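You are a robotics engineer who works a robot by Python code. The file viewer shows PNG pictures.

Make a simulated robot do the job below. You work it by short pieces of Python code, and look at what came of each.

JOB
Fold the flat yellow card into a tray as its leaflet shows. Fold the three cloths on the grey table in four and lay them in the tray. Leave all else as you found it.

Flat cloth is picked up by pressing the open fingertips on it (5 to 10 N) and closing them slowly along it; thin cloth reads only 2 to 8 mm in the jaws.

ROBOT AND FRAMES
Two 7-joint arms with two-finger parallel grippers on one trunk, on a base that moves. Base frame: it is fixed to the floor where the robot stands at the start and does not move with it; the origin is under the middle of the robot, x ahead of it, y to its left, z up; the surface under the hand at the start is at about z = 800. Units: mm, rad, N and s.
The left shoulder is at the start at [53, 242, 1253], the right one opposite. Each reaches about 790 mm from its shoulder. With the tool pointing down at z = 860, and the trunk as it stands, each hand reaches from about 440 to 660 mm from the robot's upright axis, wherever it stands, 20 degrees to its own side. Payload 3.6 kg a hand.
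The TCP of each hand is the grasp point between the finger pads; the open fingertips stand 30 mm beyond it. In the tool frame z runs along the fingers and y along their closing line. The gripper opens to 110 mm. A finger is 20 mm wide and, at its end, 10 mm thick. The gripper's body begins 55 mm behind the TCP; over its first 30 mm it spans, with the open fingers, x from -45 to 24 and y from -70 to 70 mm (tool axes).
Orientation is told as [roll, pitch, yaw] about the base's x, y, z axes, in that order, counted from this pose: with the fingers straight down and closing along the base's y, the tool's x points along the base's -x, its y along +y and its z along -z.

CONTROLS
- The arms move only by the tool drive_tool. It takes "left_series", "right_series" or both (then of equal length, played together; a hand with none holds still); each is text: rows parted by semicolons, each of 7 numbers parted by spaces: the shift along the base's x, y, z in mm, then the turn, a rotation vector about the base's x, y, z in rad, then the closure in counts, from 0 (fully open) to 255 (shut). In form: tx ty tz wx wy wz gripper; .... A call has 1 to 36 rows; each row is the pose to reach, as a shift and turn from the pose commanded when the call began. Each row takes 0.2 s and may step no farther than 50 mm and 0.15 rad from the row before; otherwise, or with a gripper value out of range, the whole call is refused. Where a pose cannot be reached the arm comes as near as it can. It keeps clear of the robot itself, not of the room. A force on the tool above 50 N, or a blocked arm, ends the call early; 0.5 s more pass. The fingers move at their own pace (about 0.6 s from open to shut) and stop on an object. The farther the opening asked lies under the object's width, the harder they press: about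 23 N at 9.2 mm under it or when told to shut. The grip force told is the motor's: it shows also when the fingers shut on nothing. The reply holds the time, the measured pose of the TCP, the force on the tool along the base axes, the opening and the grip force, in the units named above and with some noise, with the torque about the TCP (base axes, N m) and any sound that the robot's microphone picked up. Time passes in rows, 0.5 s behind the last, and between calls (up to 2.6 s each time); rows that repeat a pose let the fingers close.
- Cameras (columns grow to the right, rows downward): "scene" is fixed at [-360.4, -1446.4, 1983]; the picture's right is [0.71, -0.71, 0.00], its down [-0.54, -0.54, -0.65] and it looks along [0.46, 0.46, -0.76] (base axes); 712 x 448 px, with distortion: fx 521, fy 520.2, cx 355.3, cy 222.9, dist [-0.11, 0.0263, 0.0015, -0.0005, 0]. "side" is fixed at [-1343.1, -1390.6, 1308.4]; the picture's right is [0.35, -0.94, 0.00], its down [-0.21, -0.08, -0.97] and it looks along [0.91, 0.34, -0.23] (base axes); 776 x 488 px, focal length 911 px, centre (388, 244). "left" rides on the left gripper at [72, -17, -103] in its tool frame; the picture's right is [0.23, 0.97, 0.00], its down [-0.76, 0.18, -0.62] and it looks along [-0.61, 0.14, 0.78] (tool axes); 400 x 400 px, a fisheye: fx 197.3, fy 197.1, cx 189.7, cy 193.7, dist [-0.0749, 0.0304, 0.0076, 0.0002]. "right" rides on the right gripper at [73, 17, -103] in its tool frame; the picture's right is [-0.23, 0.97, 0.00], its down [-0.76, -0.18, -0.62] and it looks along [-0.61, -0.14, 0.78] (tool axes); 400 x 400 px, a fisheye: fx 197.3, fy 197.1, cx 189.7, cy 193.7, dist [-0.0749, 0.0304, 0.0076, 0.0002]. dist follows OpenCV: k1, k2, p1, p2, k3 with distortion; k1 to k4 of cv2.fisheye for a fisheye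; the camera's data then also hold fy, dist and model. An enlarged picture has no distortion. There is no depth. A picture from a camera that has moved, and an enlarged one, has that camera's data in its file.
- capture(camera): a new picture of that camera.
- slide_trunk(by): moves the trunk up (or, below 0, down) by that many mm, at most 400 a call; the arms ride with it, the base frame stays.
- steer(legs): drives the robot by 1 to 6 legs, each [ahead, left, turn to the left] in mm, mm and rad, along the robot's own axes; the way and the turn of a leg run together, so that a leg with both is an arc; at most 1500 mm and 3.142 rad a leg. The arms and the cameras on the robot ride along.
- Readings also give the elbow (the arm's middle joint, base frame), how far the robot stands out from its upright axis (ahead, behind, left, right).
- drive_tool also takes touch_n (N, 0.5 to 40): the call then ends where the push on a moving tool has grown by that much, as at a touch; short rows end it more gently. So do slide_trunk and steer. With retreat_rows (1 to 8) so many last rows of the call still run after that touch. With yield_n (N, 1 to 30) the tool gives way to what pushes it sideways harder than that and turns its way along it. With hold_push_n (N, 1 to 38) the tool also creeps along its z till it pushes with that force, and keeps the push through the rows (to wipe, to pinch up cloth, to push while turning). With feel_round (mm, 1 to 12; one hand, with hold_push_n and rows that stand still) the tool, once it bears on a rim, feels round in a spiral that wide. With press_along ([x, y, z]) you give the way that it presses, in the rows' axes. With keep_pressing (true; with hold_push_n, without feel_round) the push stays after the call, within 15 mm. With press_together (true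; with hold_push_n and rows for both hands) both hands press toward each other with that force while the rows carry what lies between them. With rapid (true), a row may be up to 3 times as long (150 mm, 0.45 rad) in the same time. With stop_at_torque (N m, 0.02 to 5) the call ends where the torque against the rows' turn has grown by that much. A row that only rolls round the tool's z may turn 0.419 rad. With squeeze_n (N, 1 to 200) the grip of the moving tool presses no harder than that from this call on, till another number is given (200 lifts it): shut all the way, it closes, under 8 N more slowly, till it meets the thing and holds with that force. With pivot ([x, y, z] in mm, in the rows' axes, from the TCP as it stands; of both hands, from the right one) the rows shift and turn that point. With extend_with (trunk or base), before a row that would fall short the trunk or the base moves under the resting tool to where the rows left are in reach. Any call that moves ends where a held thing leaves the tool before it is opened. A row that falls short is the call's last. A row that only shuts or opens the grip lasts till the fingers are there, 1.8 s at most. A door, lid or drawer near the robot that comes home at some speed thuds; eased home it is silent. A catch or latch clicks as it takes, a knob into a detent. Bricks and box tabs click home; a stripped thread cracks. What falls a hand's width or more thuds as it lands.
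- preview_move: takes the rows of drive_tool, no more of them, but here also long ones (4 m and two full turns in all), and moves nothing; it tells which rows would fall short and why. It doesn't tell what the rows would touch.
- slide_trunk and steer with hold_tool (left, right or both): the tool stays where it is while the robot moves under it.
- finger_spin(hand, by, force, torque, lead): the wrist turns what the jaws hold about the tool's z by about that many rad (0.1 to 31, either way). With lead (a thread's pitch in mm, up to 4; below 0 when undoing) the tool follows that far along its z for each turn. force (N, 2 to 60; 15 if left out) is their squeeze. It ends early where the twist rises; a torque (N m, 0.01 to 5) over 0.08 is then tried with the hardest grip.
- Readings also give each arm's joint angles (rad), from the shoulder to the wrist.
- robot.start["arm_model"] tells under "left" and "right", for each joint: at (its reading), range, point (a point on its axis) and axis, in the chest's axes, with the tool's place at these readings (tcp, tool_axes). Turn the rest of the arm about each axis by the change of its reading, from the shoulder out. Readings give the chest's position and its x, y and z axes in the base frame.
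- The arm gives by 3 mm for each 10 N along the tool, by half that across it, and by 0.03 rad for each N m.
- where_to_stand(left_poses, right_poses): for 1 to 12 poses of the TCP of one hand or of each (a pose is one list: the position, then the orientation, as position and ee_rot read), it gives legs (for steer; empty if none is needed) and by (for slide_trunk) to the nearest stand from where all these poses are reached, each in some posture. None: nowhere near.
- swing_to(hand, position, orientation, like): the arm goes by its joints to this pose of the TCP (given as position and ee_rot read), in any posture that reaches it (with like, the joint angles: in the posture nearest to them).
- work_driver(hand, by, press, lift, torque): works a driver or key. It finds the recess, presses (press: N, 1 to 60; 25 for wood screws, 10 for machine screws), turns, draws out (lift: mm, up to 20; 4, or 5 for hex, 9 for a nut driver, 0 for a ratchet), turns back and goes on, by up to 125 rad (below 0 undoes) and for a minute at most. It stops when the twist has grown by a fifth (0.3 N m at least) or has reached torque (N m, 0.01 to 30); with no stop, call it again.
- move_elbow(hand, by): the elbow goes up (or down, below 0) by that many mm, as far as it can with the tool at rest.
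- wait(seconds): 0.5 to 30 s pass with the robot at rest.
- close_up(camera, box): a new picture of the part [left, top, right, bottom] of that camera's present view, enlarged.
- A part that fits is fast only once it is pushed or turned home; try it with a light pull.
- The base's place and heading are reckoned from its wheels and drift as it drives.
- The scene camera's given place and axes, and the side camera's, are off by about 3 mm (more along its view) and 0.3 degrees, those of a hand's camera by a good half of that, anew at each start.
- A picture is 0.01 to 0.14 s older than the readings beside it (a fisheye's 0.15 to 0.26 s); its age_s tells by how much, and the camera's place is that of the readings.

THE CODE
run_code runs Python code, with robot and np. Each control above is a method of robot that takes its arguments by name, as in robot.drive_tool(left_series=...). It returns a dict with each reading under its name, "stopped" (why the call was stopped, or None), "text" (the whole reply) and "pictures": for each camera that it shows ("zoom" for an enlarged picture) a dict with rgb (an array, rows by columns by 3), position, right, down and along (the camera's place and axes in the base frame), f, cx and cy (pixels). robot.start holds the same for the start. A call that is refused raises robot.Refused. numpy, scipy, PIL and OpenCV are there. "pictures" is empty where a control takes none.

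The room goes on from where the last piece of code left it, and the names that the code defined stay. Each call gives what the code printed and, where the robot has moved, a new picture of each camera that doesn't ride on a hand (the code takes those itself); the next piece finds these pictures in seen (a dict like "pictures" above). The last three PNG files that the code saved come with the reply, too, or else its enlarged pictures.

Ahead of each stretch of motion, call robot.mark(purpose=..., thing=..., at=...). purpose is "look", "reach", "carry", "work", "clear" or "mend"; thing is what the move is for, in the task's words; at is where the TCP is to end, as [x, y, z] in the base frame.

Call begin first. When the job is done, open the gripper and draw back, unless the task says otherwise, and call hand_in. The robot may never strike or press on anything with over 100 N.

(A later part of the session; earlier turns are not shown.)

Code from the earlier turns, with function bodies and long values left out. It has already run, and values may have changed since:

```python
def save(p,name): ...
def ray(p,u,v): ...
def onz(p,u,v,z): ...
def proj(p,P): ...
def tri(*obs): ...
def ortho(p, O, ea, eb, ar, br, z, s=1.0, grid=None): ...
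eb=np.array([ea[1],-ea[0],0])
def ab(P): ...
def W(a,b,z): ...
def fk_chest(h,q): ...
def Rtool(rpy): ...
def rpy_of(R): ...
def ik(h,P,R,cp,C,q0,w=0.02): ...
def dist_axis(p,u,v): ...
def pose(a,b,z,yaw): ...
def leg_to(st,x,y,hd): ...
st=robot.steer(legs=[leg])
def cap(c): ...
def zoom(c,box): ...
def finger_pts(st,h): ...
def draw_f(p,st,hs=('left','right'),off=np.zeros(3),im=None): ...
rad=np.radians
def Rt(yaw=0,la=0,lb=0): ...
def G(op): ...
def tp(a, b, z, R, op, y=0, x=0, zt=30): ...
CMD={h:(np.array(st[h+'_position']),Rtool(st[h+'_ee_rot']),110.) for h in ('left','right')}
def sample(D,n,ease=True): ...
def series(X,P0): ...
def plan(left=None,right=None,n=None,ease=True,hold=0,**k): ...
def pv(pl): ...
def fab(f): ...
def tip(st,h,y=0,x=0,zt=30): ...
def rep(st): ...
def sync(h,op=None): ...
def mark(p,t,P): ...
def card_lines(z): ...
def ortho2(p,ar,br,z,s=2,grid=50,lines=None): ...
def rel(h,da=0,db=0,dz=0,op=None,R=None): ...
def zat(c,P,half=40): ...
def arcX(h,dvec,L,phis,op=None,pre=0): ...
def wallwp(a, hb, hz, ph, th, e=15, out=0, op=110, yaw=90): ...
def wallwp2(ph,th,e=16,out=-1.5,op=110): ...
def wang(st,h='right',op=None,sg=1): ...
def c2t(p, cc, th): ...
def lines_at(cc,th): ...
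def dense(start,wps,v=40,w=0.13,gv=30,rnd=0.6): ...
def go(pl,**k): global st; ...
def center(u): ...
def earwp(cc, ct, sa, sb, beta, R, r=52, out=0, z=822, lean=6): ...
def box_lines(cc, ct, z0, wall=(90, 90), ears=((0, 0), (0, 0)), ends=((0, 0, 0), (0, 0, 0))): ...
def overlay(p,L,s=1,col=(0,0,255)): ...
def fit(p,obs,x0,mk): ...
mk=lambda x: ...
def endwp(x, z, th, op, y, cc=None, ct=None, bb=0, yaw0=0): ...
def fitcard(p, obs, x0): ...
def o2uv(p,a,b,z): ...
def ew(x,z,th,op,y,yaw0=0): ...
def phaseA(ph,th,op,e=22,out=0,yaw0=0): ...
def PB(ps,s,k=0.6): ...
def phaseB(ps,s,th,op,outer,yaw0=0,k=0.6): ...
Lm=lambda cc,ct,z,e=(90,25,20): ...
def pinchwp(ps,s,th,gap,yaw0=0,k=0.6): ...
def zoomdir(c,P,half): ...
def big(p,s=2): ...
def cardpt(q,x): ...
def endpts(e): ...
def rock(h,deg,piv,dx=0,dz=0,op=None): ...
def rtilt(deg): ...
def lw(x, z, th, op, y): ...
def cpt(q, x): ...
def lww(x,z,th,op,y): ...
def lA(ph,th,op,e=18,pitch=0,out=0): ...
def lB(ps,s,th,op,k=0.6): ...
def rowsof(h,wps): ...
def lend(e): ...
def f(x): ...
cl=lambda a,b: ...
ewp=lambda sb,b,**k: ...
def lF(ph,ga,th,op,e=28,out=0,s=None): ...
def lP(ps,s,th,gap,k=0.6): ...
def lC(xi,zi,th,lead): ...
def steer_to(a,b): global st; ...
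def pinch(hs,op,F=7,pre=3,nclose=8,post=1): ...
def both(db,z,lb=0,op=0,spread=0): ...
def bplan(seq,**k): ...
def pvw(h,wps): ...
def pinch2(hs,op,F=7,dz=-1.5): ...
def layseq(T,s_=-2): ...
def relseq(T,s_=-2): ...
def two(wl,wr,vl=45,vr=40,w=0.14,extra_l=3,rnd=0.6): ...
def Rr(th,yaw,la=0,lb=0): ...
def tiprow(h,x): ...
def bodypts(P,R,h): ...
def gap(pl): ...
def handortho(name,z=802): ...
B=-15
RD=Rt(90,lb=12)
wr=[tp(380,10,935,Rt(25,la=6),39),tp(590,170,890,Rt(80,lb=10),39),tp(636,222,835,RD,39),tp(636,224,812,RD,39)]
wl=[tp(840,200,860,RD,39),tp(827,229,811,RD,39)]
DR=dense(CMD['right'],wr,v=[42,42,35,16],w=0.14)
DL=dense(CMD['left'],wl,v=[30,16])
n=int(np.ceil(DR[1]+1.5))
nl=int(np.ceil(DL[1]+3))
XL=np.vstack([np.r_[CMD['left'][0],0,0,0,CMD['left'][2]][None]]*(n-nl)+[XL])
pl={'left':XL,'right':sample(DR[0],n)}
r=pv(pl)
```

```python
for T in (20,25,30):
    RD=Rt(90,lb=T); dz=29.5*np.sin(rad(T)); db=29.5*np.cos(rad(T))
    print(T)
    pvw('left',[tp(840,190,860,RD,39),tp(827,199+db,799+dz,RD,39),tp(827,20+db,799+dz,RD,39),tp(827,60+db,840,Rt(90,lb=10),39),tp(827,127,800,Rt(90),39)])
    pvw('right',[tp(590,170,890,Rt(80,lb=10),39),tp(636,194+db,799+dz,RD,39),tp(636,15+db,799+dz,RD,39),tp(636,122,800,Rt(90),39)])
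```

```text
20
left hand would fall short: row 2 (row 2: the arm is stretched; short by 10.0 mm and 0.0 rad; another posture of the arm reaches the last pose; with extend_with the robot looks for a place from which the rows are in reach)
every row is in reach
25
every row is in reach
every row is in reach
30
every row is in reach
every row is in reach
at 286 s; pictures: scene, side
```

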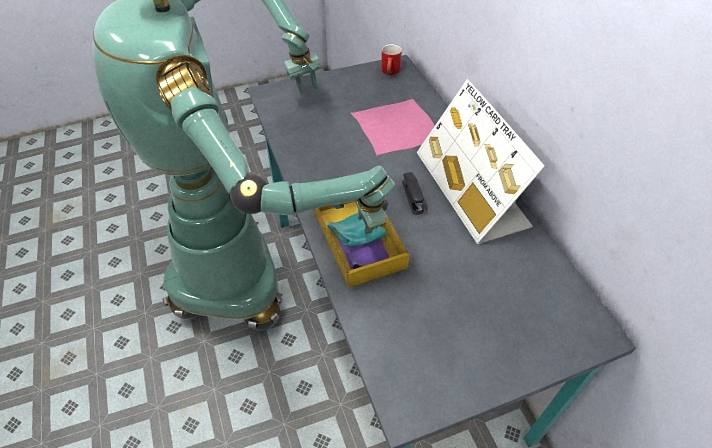

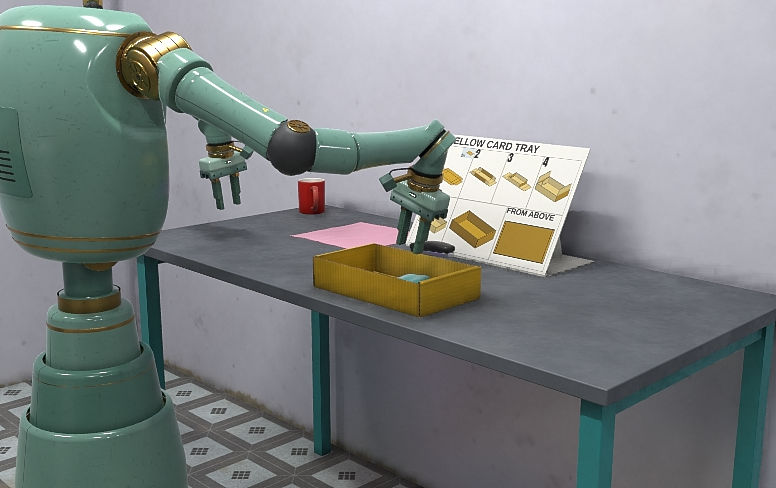

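```python
T=28; RD=Rt(90,lb=T); dz=29.5*np.sin(rad(T)); db=29.5*np.cos(rad(T))
wr=[tp(380,10,935,Rt(25,la=6),39),tp(590,165,895,Rt(80,lb=22),39),tp(636,196+db,828+dz,RD,39),tp(636,199+db,805+dz,RD,39)]
wl=[tp(840,185+db,845+dz,RD,39),tp(827,204+db,804+dz,RD,39)]
DR=dense(CMD['right'],wr,v=[42,42,35,16],w=0.14); DL=dense(CMD['left'],wl,v=[30,16])
n=int(np.ceil(DR[1]+1.5)); nl=int(np.ceil(DL[1]+3))
XL=sample(DL[0],nl); XL=np.vstack([np.r_[CMD['left'][0],0,0,0,CMD['left'][2]][None]]*(n-nl)+[XL])
pl={'left':XL,'right':sample(DR[0],n)}
print(gap(pl)); r=pv(pl)
if 'every row is in reach' in r['text'] and gap(pl).min()>30:
    mark('reach','pink cloth',wr[-1][0])
    go(pl)
    save(zoom('side',[270,170,470,296]),'z2.png')
    pr_=cap('right'); save(ortho2(pr_,(540,790),(130,450),800,s=2.2,grid=25),'o1.png')
    pl_=cap('left'); save(ortho2(pl_,(680,930),(130,450),799.5,s=2.2,grid=25),'o2.png')
```

```text
[516. 474. 431. 391. 354. 314. 276. 240. 205. 174. 146. 116.  92.  70.
  56.  50.  49.]
17 rows: every row is in reach
t 289.7 stopped: None
  left tip [827.76 229.9  816.96] rpy [-27.8  -0.4  90.5] F(a,b,z) [ 0.26 -0.88 -0.4 ] T [-0.15 -0.04 -0.01] op 40.2 gf 0.0
  right tip [634.98 225.63 818.56] rpy [-28.2   0.   89.6] F(a,b,z) [0.45 1.   0.4 ] T [ 0.13 -0.05 -0.01] op 38.2 gf 0.1
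  > left joints allow a turn about the tool's z of: [2.269, -4.014]
  > right joints allow a turn about the tool's z of: [4.189, -2.618]
  > stops so far: 2, the hardest at 63 N
at 290 s; pictures: scene, side, z2.png, o1.png, o2.png
```

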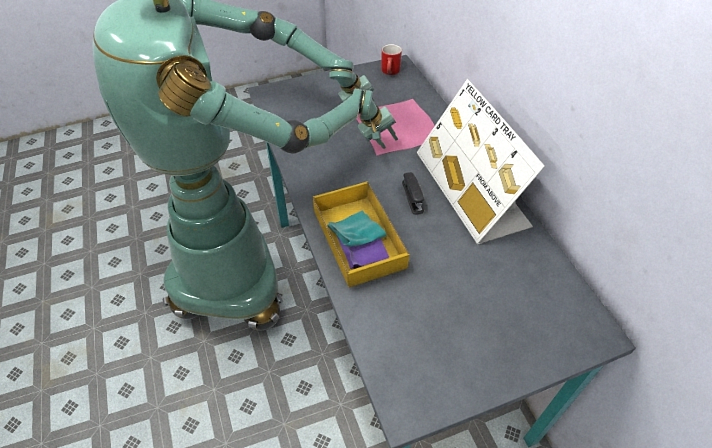

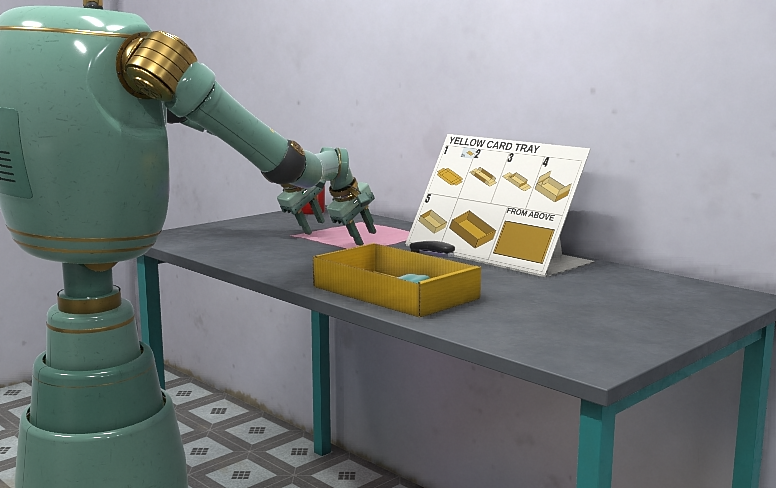

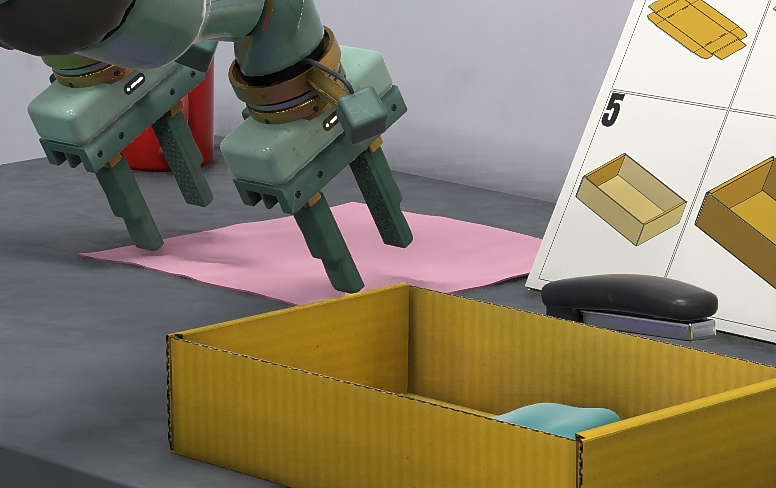

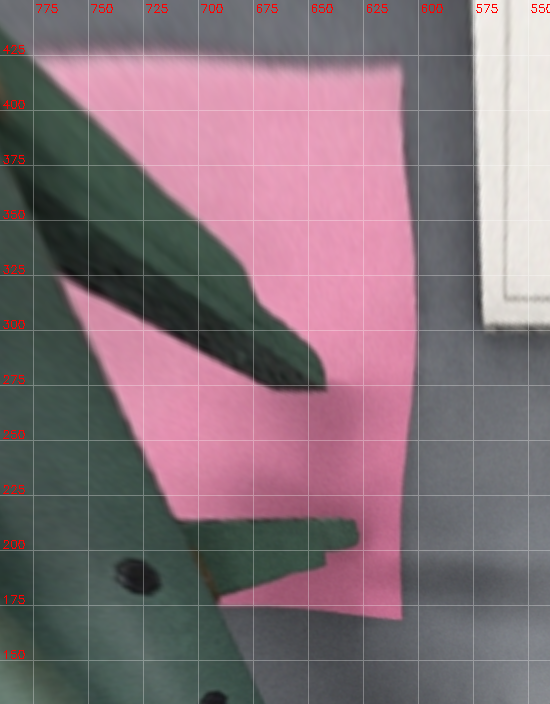

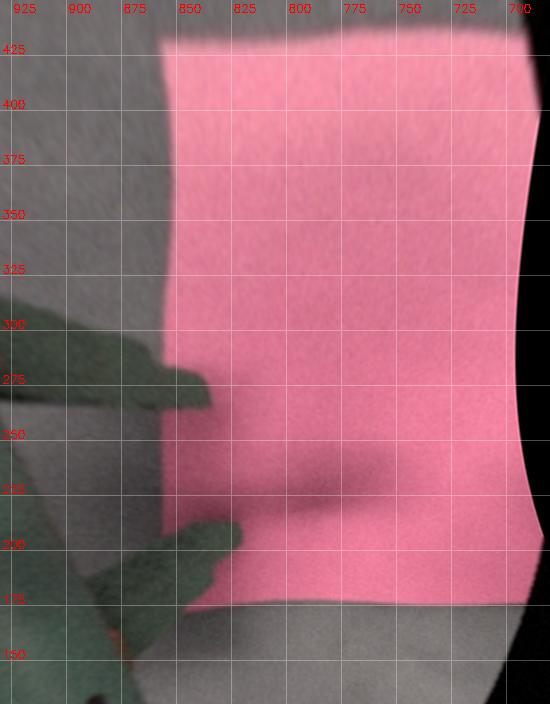

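```python
u_=np.arange(1,15)/14; e=0.15; vm=1/(1-e)
s_=np.where(u_<e,vm*u_*u_/(2*e),np.where(u_>1-e,1-vm*(1-u_)**2/(2*e),vm*(u_-e/2)))
ds=[0,0]+list(190*s_)
pl={h:np.array([np.r_[CMD[h][0]-eb*d+[0,0,-2],0,0,0,39] for d in ds]) for h in CMD}
r=pv(pl)
if 'every row is in reach' in r['text']:
    mark('carry','pink cloth',pl['right'][-1,:3])
    try: go(pl,hold_push_n=4,press_along=[0,0,-1])
    except robot.Refused as ex: print('refused',ex)
    save(zoom('side',[200,180,420,318]),'z2.png')
    pr_=cap('right'); save(ortho2(pr_,(540,790),(-60,260),800,s=2.2,grid=25),'o1.png')
    pl_=cap('left'); save(ortho2(pl_,(680,930),(-60,260),799.5,s=2.2,grid=25),'o2.png')
```

```text
16 rows: every row is in reach
t 293.3 stopped: None
  left tip [827.85  40.28 814.39] rpy [-27.9  -0.3  90.3] F(a,b,z) [-0.26 -0.1   4.6 ] T [-0.06 -0.05  0.  ] op 39.7 gf 0.1
  right tip [636.06  35.49 814.53] rpy [-28.5  -0.2  89.4] F(a,b,z) [1.07 2.37 5.3 ] T [ 0.17 -0.06 -0.01] op 37.4 gf 0.1
  > left joints allow a turn about the tool's z of: [3.491, -3.142]
  > right joints allow a turn about the tool's z of: [2.094, -3.84]
  > stops so far: 2, the hardest at 63 N
at 293 s; pictures: scene, side, z2.png, o1.png, o2.png
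```

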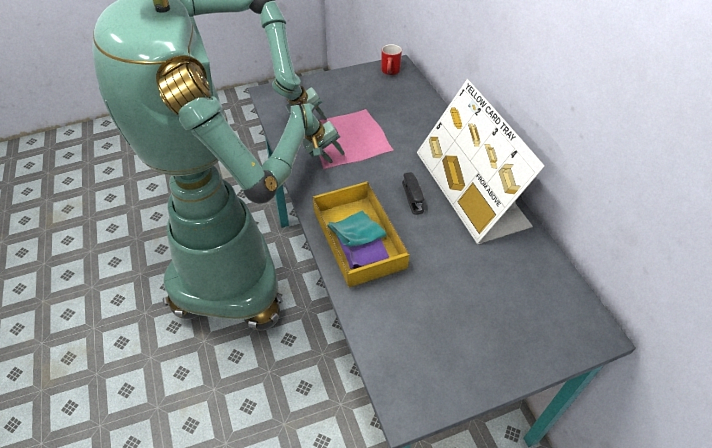

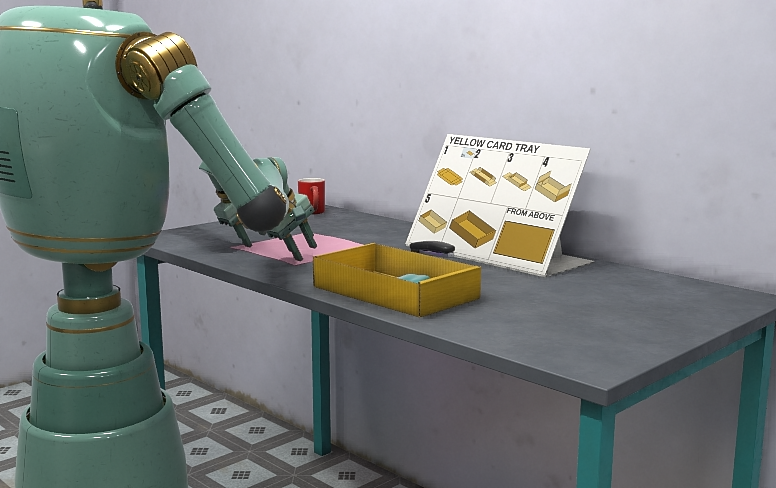

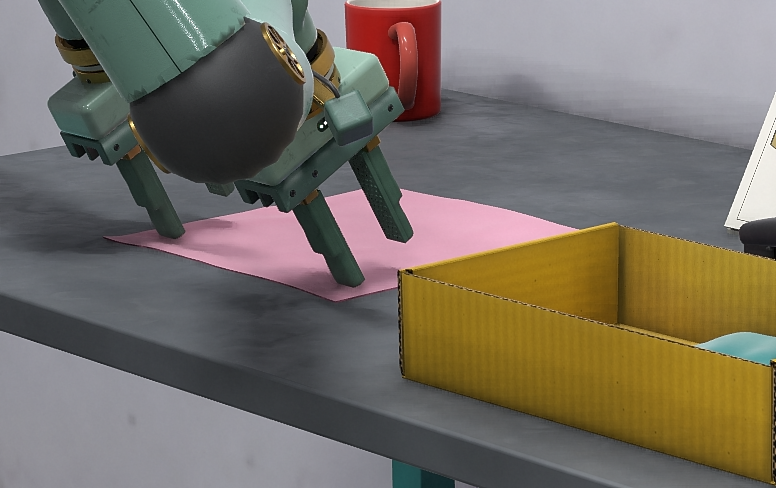

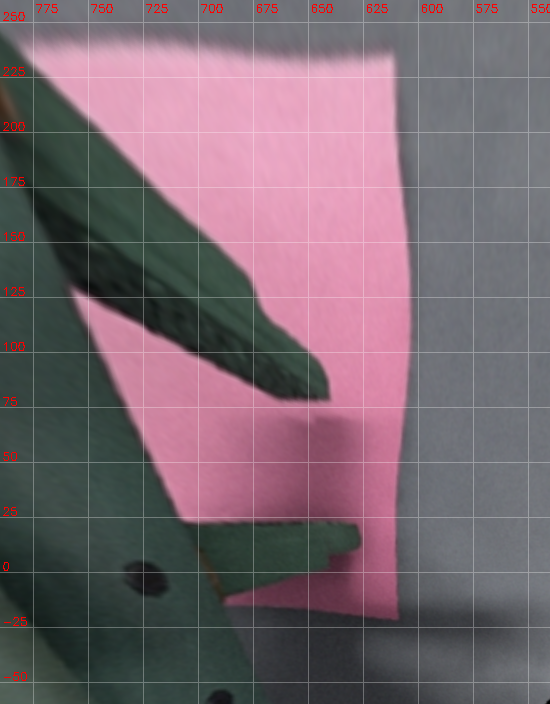

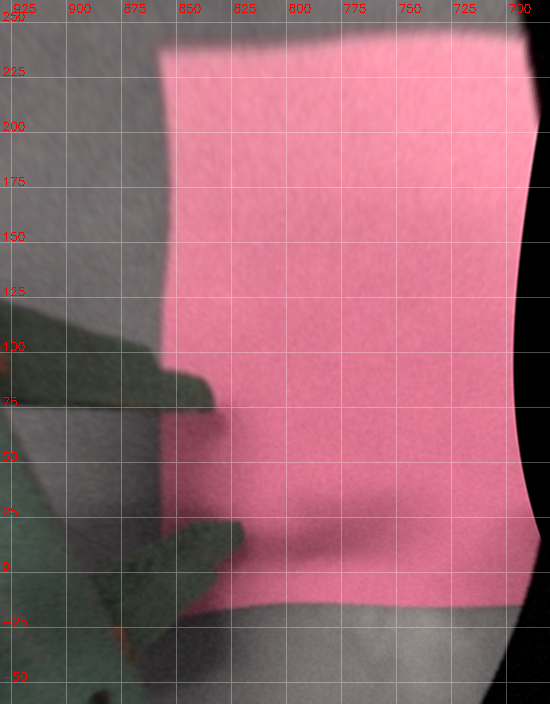

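```python
tl=tip(st,'left'); tr=tip(st,'right')
for h in CMD:
    P,R_,o=CMD[h]; CMD[h]=(P+np.array([0,0,-1.]),R_,39)
CTc=0; PL=np.array([826,110.]); PR=np.array([634,107.])
wl=[tp(tl[0],tl[1]+2,834,Rt(90,lb=26),39),both(-12,828,4,39)[0],both(0,805,0,39)[0]]
wr=[tp(tr[0],tr[1]+2,834,Rt(90,lb=26),39),both(-12,828,4,39)[1],both(0,805.5,0,39)[1]]
pl=plan(left=wl,right=wr,v=[16,30,16],w=0.12,rnd=0.5)
r=pv(pl)
if 'every row is in reach' in r['text']:
    mark('reach','pink cloth',wr[-1][0])
    go(pl)
    pr_=cap('right'); save(ortho2(pr_,(540,790),(-60,260),800,s=2.2,grid=25),'o1.png')
    pl_=cap('left'); save(ortho2(pl_,(680,930),(-60,260),799.5,s=2.2,grid=25),'o2.png')
```

```text
8 rows: every row is in reach
t 295.3 stopped: None
  left tip [826.63 109.16 803.9 ] rpy [ 0.1 -0.3 90.1] F(a,b,z) [ 0.32 -0.26 -0.2 ] T [-0.06 -0.05  0.  ] op 40.2 gf 0.1
  right tip [633.91 106.86 804.7 ] rpy [ 0.5  0.1 90.3] F(a,b,z) [ 0.34  0.51 -0.2 ] T [ 0.08 -0.04  0.02] op 38.2 gf 0.0
  > left joints allow a turn about the tool's z of: [1.92, -4.014]
  > right joints allow a turn about the tool's z of: [3.84, -2.618]
  > stops so far: 2, the hardest at 63 N
at 295 s; pictures: scene, side, o1.png, o2.png
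```

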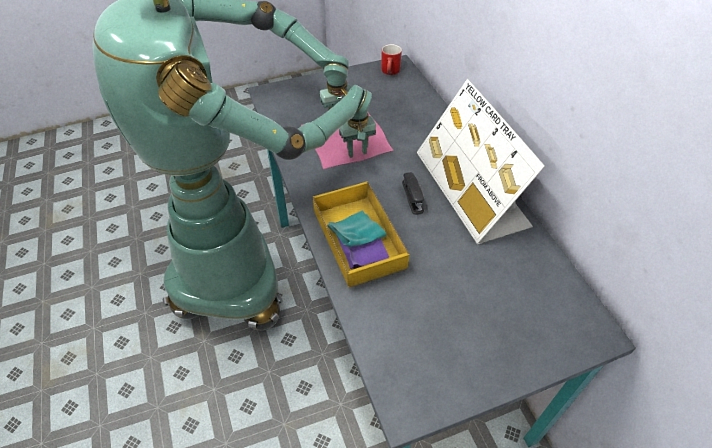

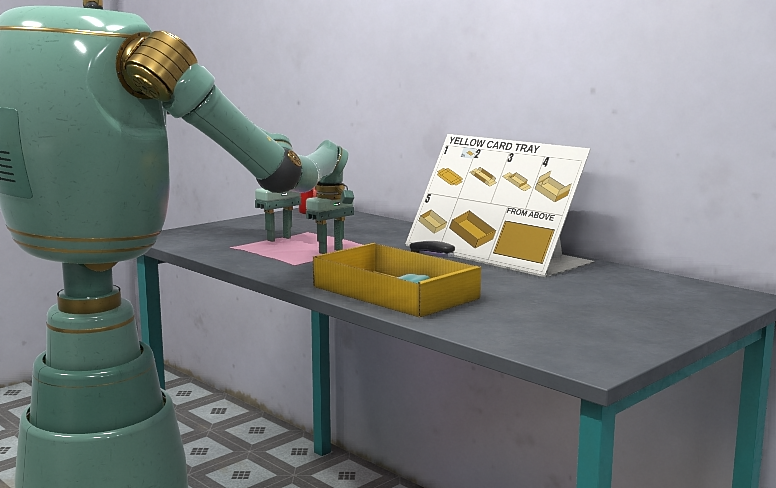

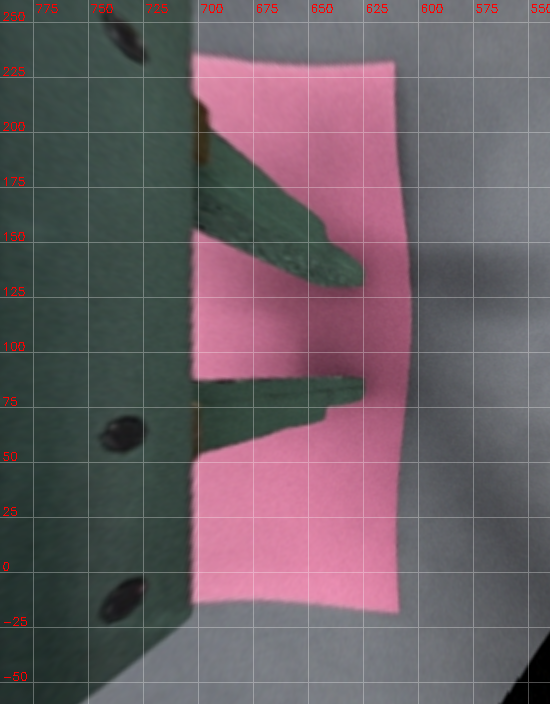

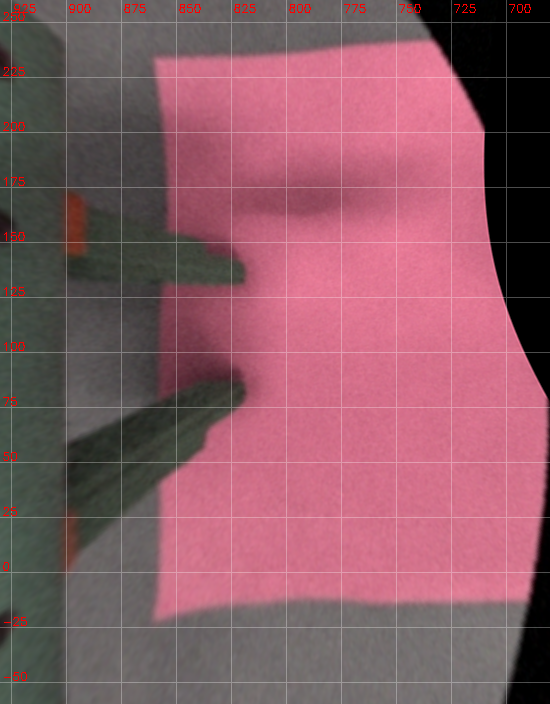

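```python
P,R_,o=CMD['right']; CMD['right']=(P-1.0*eb+np.array([0,0,-0.5]),R_,o)
ops=[39,39]+list(np.linspace(39,0,5)[1:])+[0]
go({'left':np.array([np.r_[CMD['left'][0]+[0,0,-1.5],0,0,0,o] for o in ops]),'right':np.array([np.r_[CMD['right'][0]-1.0*eb+[0,0,-1.5],0,0,0,o] for o in ops])},hold_push_n=7.5)
save(zoom('side',[220,185,390,292]),'z2.png')
pr_=cap('right'); pl_=cap('left'); save(np.hstack([big(pl_,2),big(pr_,2)]),'h.png')
```

```text
t 302.3 stopped: None
  left tip [826.27 110.51 799.5 ] rpy [-0.3 -0.1 89.8] F(a,b,z) [ 0.09 -1.03  9.4 ] T [-0.05  0.06  0.02] op 2.4 gf 9.5
  right tip [634.06 105.77 799.6 ] rpy [ 0.3 -0.2 90.3] F(a,b,z) [ 1.04 -0.14  7.1 ] T [ 0.07 -0.06  0.02] op 2.6 gf 8.9
  > left joints allow a turn about the tool's z of: [1.92, -4.189]
  > right joints allow a turn about the tool's z of: [3.84, -2.618]
  > stops so far: 2, the hardest at 63 N
at 302 s; pictures: scene, side, z2.png, h.png
```

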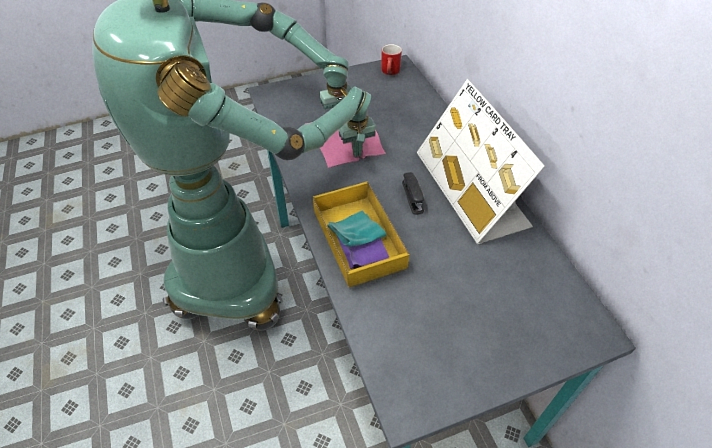

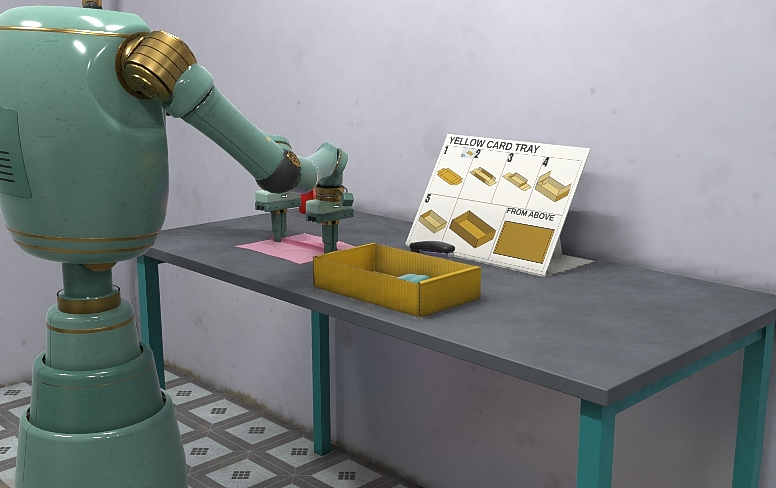

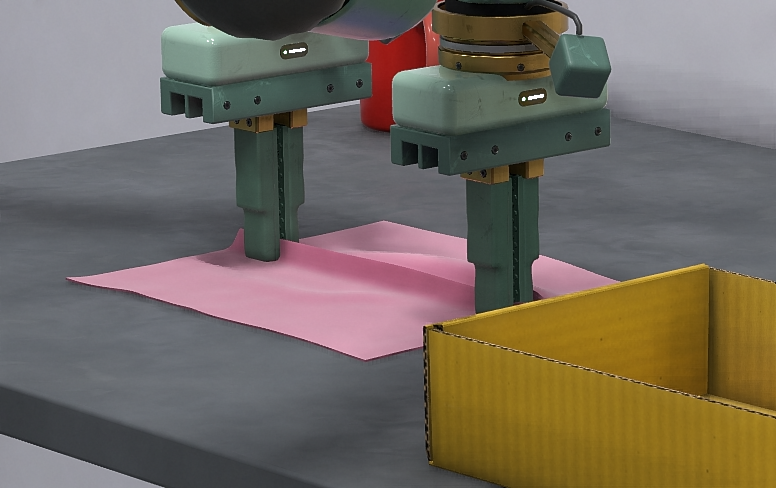

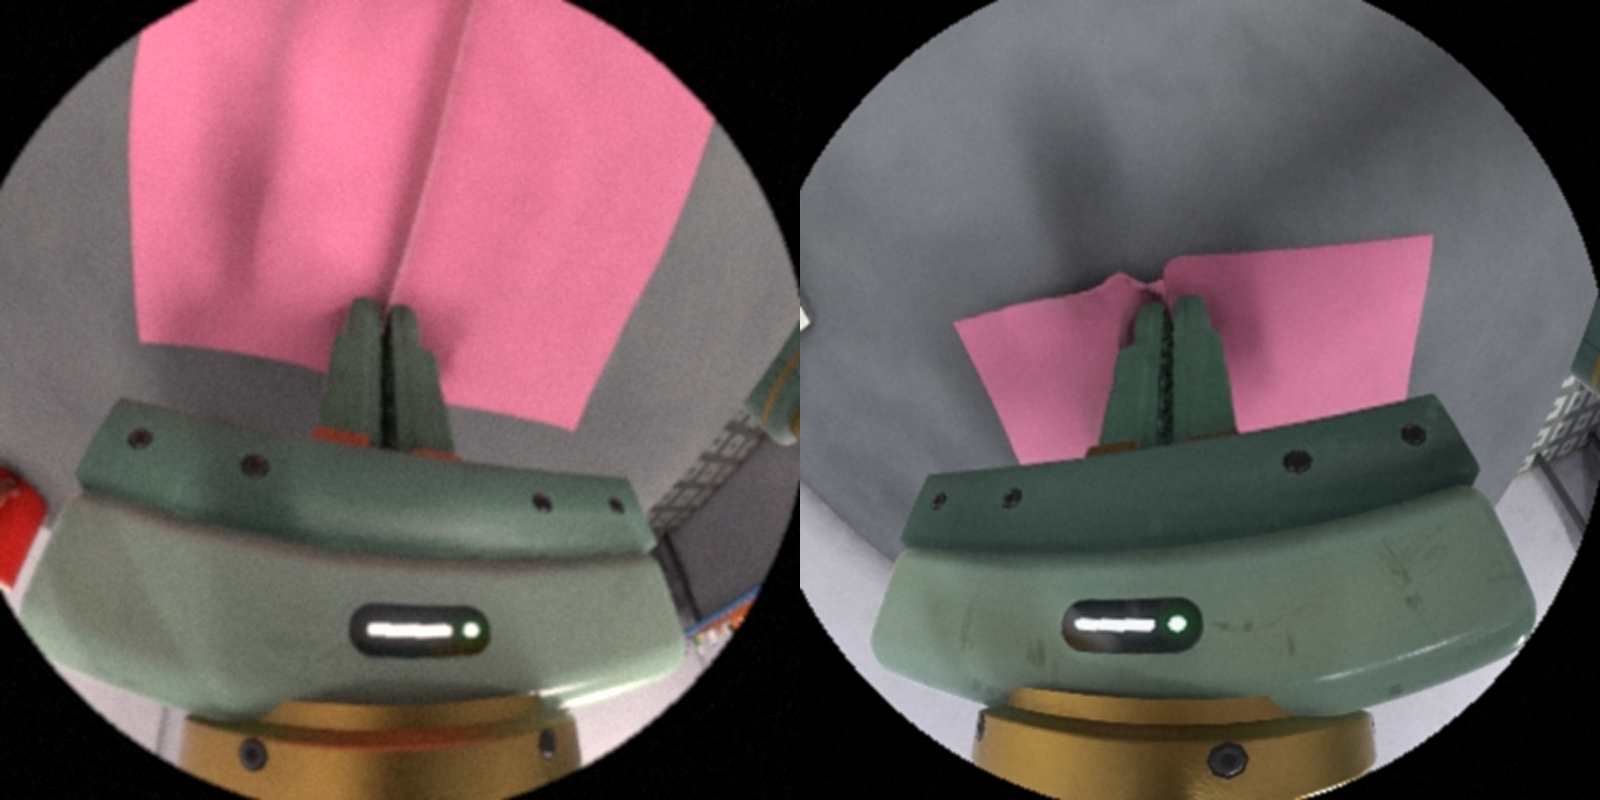

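```python
for h in CMD:
    P,R_,o=CMD[h]; CMD[h]=(P+np.array([0,0,-2.]),R_,0)
PL=tip(st,'left')[:2]; PR=tip(st,'right')[:2]
mark('work','pink cloth',both(0,924)[1][0])
go(bplan([both(0,850),both(0,905,spread=-1),both(0,924,spread=-1)],v=20,rnd=0.4))
save(zoom('side',[215,165,385,272]),'z2.png')
save(zoom('scene',[300,85,410,185]),'z1.png')
pr_=cap('right'); pl_=cap('left'); save(np.hstack([big(pl_,2),big(pr_,2)]),'h.png')
```

```text
resync left [ 0.14 -0.6  -2.2 ]
t 304.5 stopped: None
  left tip [826.  109.7 921.8] rpy [ 0.4 -0.2 90.3] F(a,b,z) [-0.06 -0.63 -0.4 ] T [-0.07 -0.07  0.  ] op 2.4 gf 9.9
  right tip [634.43 105.71 923.9 ] rpy [ 0.   0.  90.2] F(a,b,z) [0.7  0.34 0.1 ] T [ 0.06 -0.02 -0.01] op 2.6 gf 9.1
  > left joints allow a turn about the tool's z of: [1.92, -4.014]
  > right joints allow a turn about the tool's z of: [2.967, -2.967]
  > stops so far: 2, the hardest at 63 N
at 305 s; pictures: scene, side, z2.png, z1.png, h.png
```

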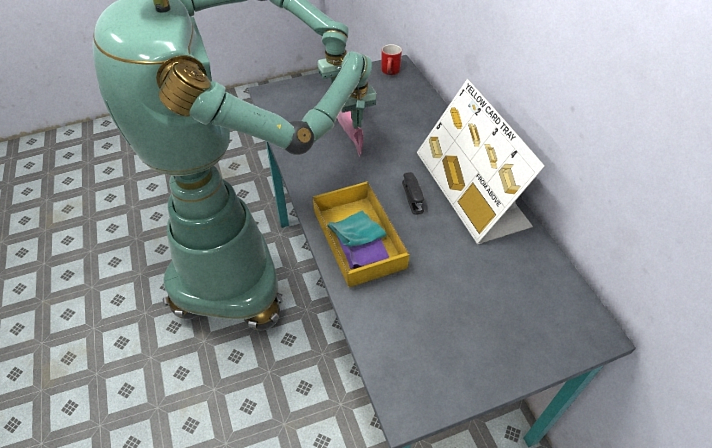

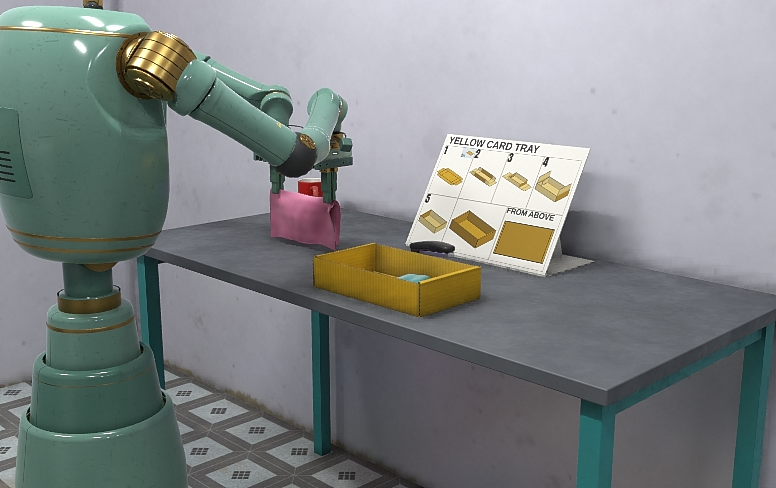

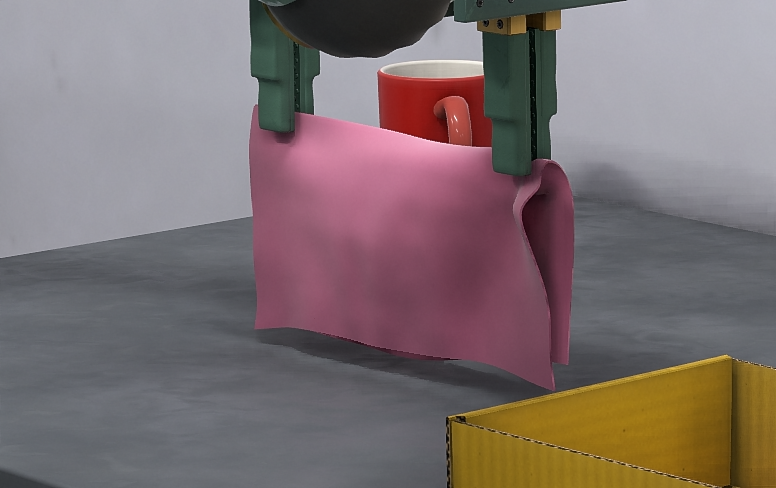

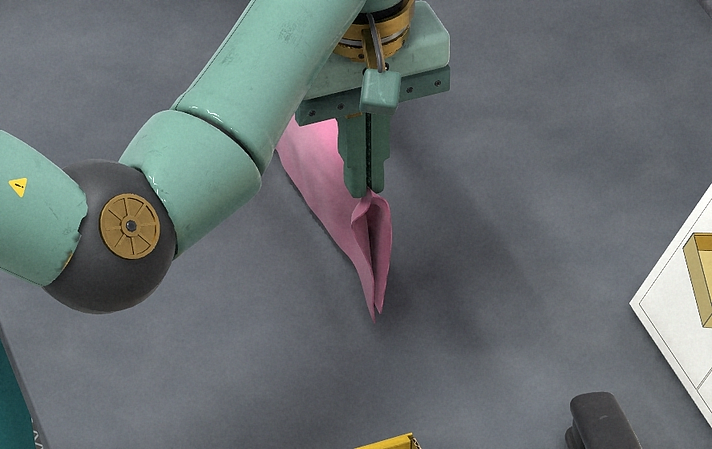

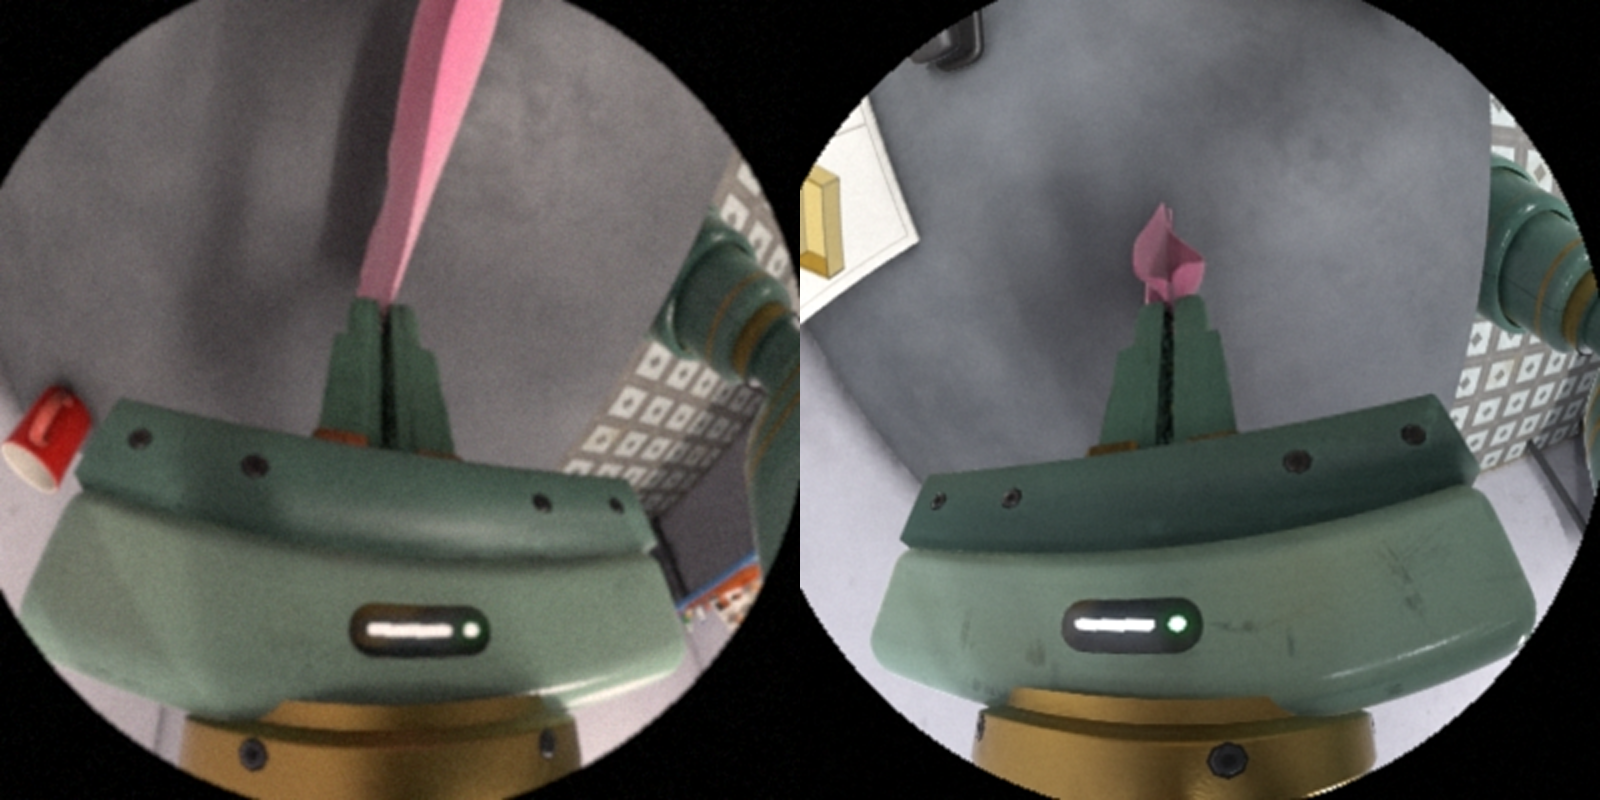

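```python
PL=PL+[0,-57]; PR=PR+[0,-57]
seq=layseq(30,-2)
pl=bplan(seq,v=18,rnd=0.4)
r=pv(bplan(seq+relseq(30,-2),v=18,rnd=0.4))
if 'every row is in reach' in r['text']:
    mark('work','pink cloth',seq[-1][1][0])
    go(pl)
    seq=relseq(30,-2)
    mark('clear','pink cloth',seq[-1][1][0])
    go(bplan(seq,v=16,gv=16,rnd=0.4))
    save(zoom('side',[200,205,360,295]),'z2.png')
    pr_=cap('right'); pl_=cap('left')
    save(ortho2(pr_,(560,810),(-80,150),801,s=2.5,grid=25),'o1.png')
    save(ortho2(pl_,(660,910),(-80,150),801,s=2.5,grid=25),'o2.png')
```

```text
16 rows: every row is in reach
t 308.0 stopped: None
  left tip [825.39 -26.57 812.87] rpy [-29.8   0.1  89.5] F(a,b,z) [-0.35 -0.28  0.  ] T [-0.04 -0.07 -0.03] op 2.4 gf 9.1
  right tip [634.88 -31.68 812.54] rpy [-30.1   0.   89.8] F(a,b,z) [1.21 0.99 0.2 ] T [ 0.13 -0.02  0.  ] op 2.6 gf 8.6
  > left joints allow a turn about the tool's z of: [3.491, -2.443]
  > right joints allow a turn about the tool's z of: [2.269, -4.189]
  > stops so far: 2, the hardest at 63 N
t 309.6 stopped: None
  left tip [824.55 -46.74 858.01] rpy [-21.1   0.1  89.5] F(a,b,z) [ 0.11 -0.49 -0.3 ] T [-0.08 -0.01 -0.01] op 37.9 gf 0.0
  right tip [634.73 -51.18 857.5 ] rpy [-21.   -0.1  90.1] F(a,b,z) [0.15 0.81 0.2 ] T [ 0.13 -0.    0.  ] op 37.8 gf 0.0
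  > left joints allow a turn about the tool's z of: [3.665, -3.142]
  > right joints allow a turn about the tool's z of: [1.92, -3.491]
  > stops so far: 2, the hardest at 63 N
at 310 s; pictures: scene, side, z2.png, o1.png, o2.png
```

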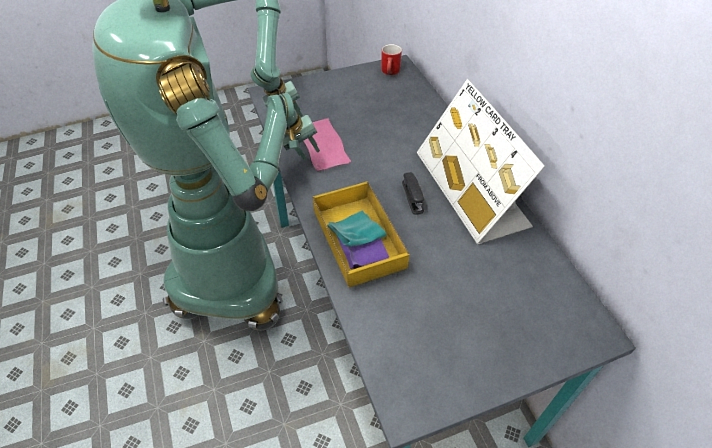

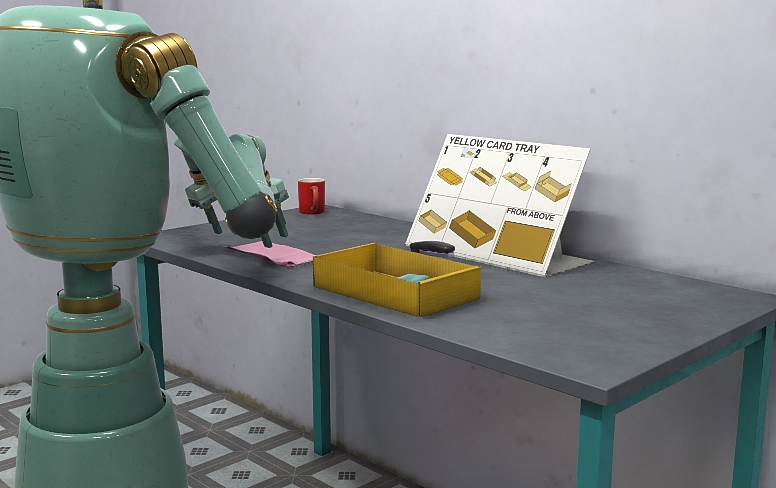

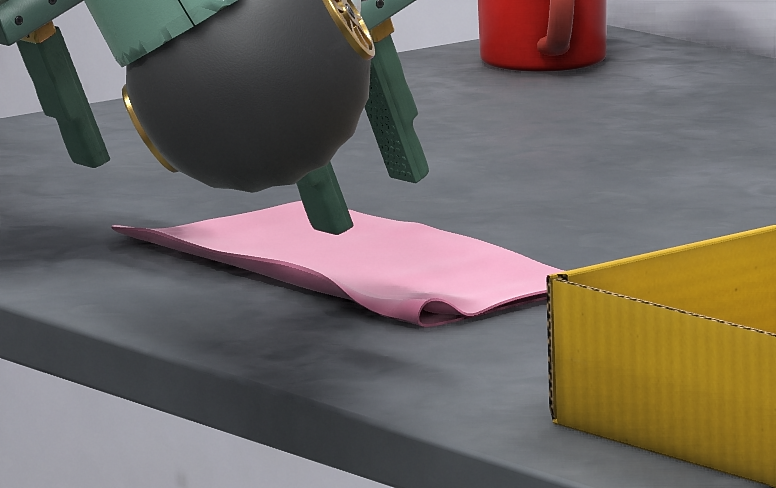

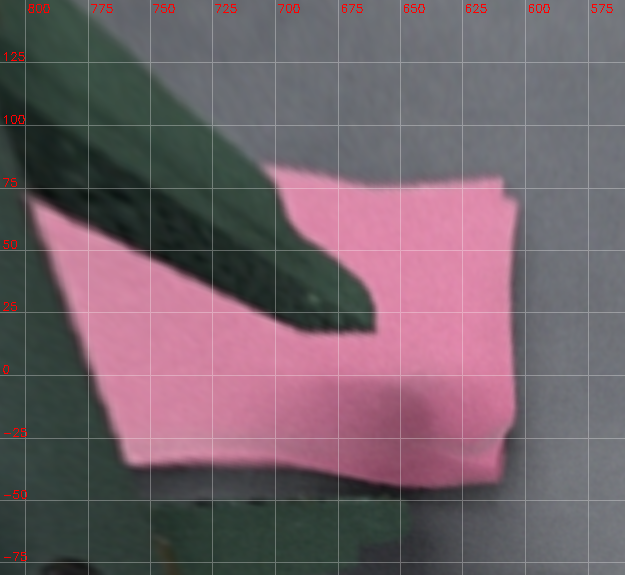

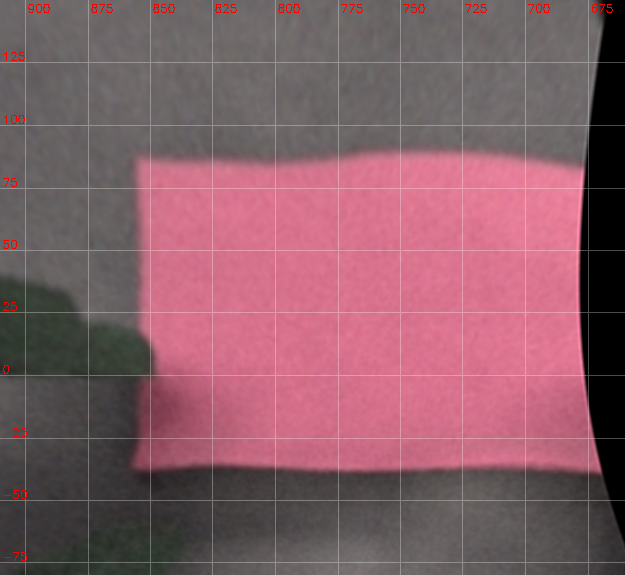

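```python
CT2=-1.0; R2=Rt(CT2)
wl=[tp(880,-40,885,Rt(89,lb=14),45),tp(990,-20,925,Rt(90,lb=5),70)]
wr=[tp(660,-35,872,Rt(60,lb=12),42),tp(731,14,848,Rt(6),45),tp(733,15,807,R2,45)]
pl=two(wl,wr,vl=40,vr=[40,40,18],extra_l=2)
print(gap(pl)); r=pv(pl)
if 'every row is in reach' in r['text'] and gap(pl).min()>30:
    mark('reach','pink cloth',wr[-1][0])
    go(pl)
    handortho('o1.png')
```

```text
[ 56.  77.  97. 116. 130. 141. 135. 123. 117. 111. 110. 112. 118. 116.
 115.]
15 rows: every row is in reach
t 313.0 stopped: None
  left tip [990.27 -20.22 925.01] rpy [-5.   0.5 89.9] F(a,b,z) [ 0.24 -0.44 -0.3 ] T [-0.07 -0.04  0.  ] op 70.7 gf 0.1
  right tip [732.46  14.93 806.3 ] rpy [ 0.1  0.4 -1. ] F(a,b,z) [-0.08  0.8   0.5 ] T [0.11 0.02 0.02] op 43.8 gf 0.1
  > left joints allow a turn about the tool's z of: [2.443, -4.189]
  > right joints allow a turn about the tool's z of: [0.349, -4.712]
  > stops so far: 2, the hardest at 63 N
at 313 s; pictures: scene, side, o1.png
```

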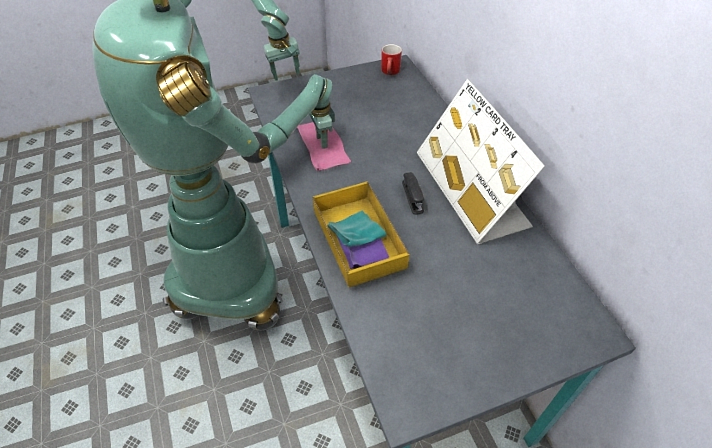

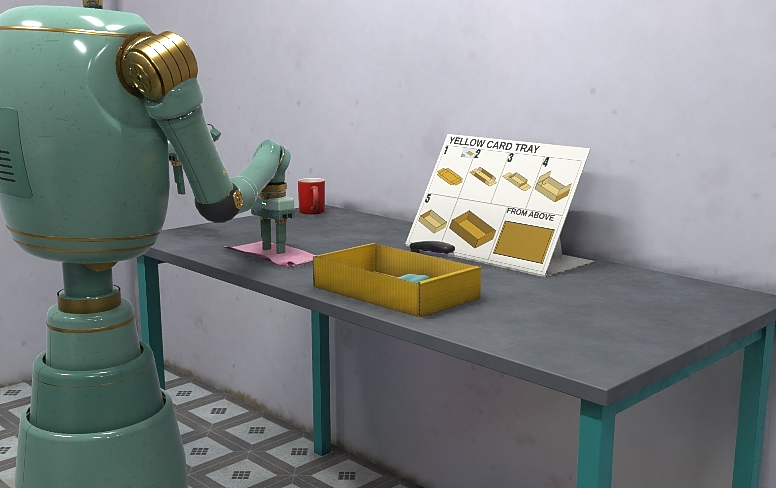

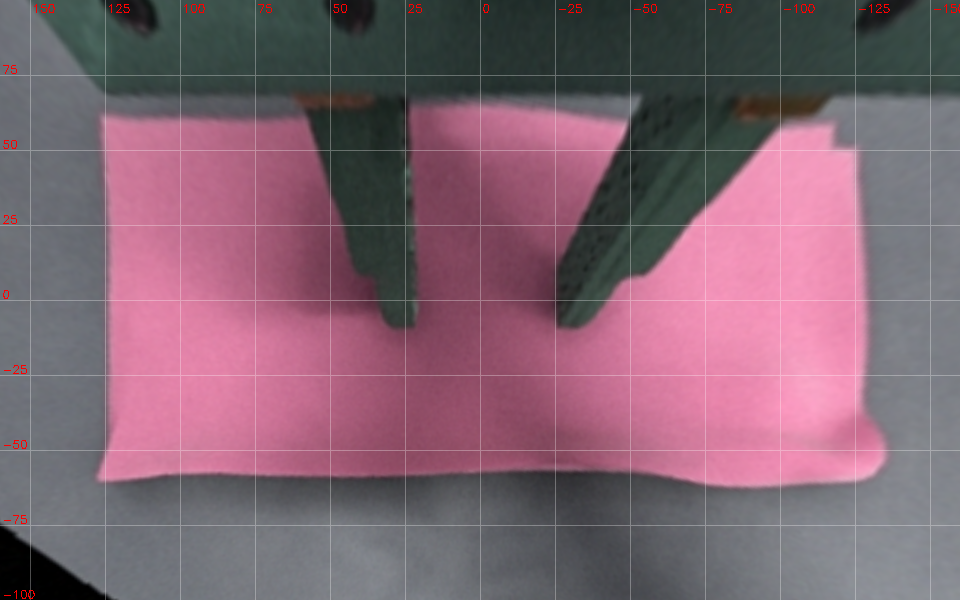

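```python
mark('reach','pink cloth',tp(732.5,15,801,R2,0)[0])
P=CMD['right'][0]+np.array([0,0,-3.5])
X=np.array([np.r_[P,0,0,0,o] for o in [45,45,45,38,30,22,14,7,0,0]])
go({'right':X},hold_push_n=10)
save(zoom('side',[215,220,335,295]),'z2.png')
save(zoom('scene',[290,112,370,178]),'z1.png')
handortho('o1.png')
```

```text
t 316.3 stopped: None
  left tip [990.38 -20.65 925.22] rpy [-5.1  0.5 89.9] F(a,b,z) [ 0.15 -0.4  -0.2 ] T [-0.07 -0.03  0.  ] op 70.7 gf 0.0
  right tip [732.87  15.41 801.  ] rpy [ 0.   0.1 -1.1] F(a,b,z) [0.54 0.96 8.2 ] T [0.04 0.04 0.02] op 9.9 gf 19.8
  > right joints allow a turn about the tool's z of: [0.349, -4.538]
  > stops so far: 2, the hardest at 63 N
at 316 s; pictures: scene, side, z2.png, z1.png, o1.png
```

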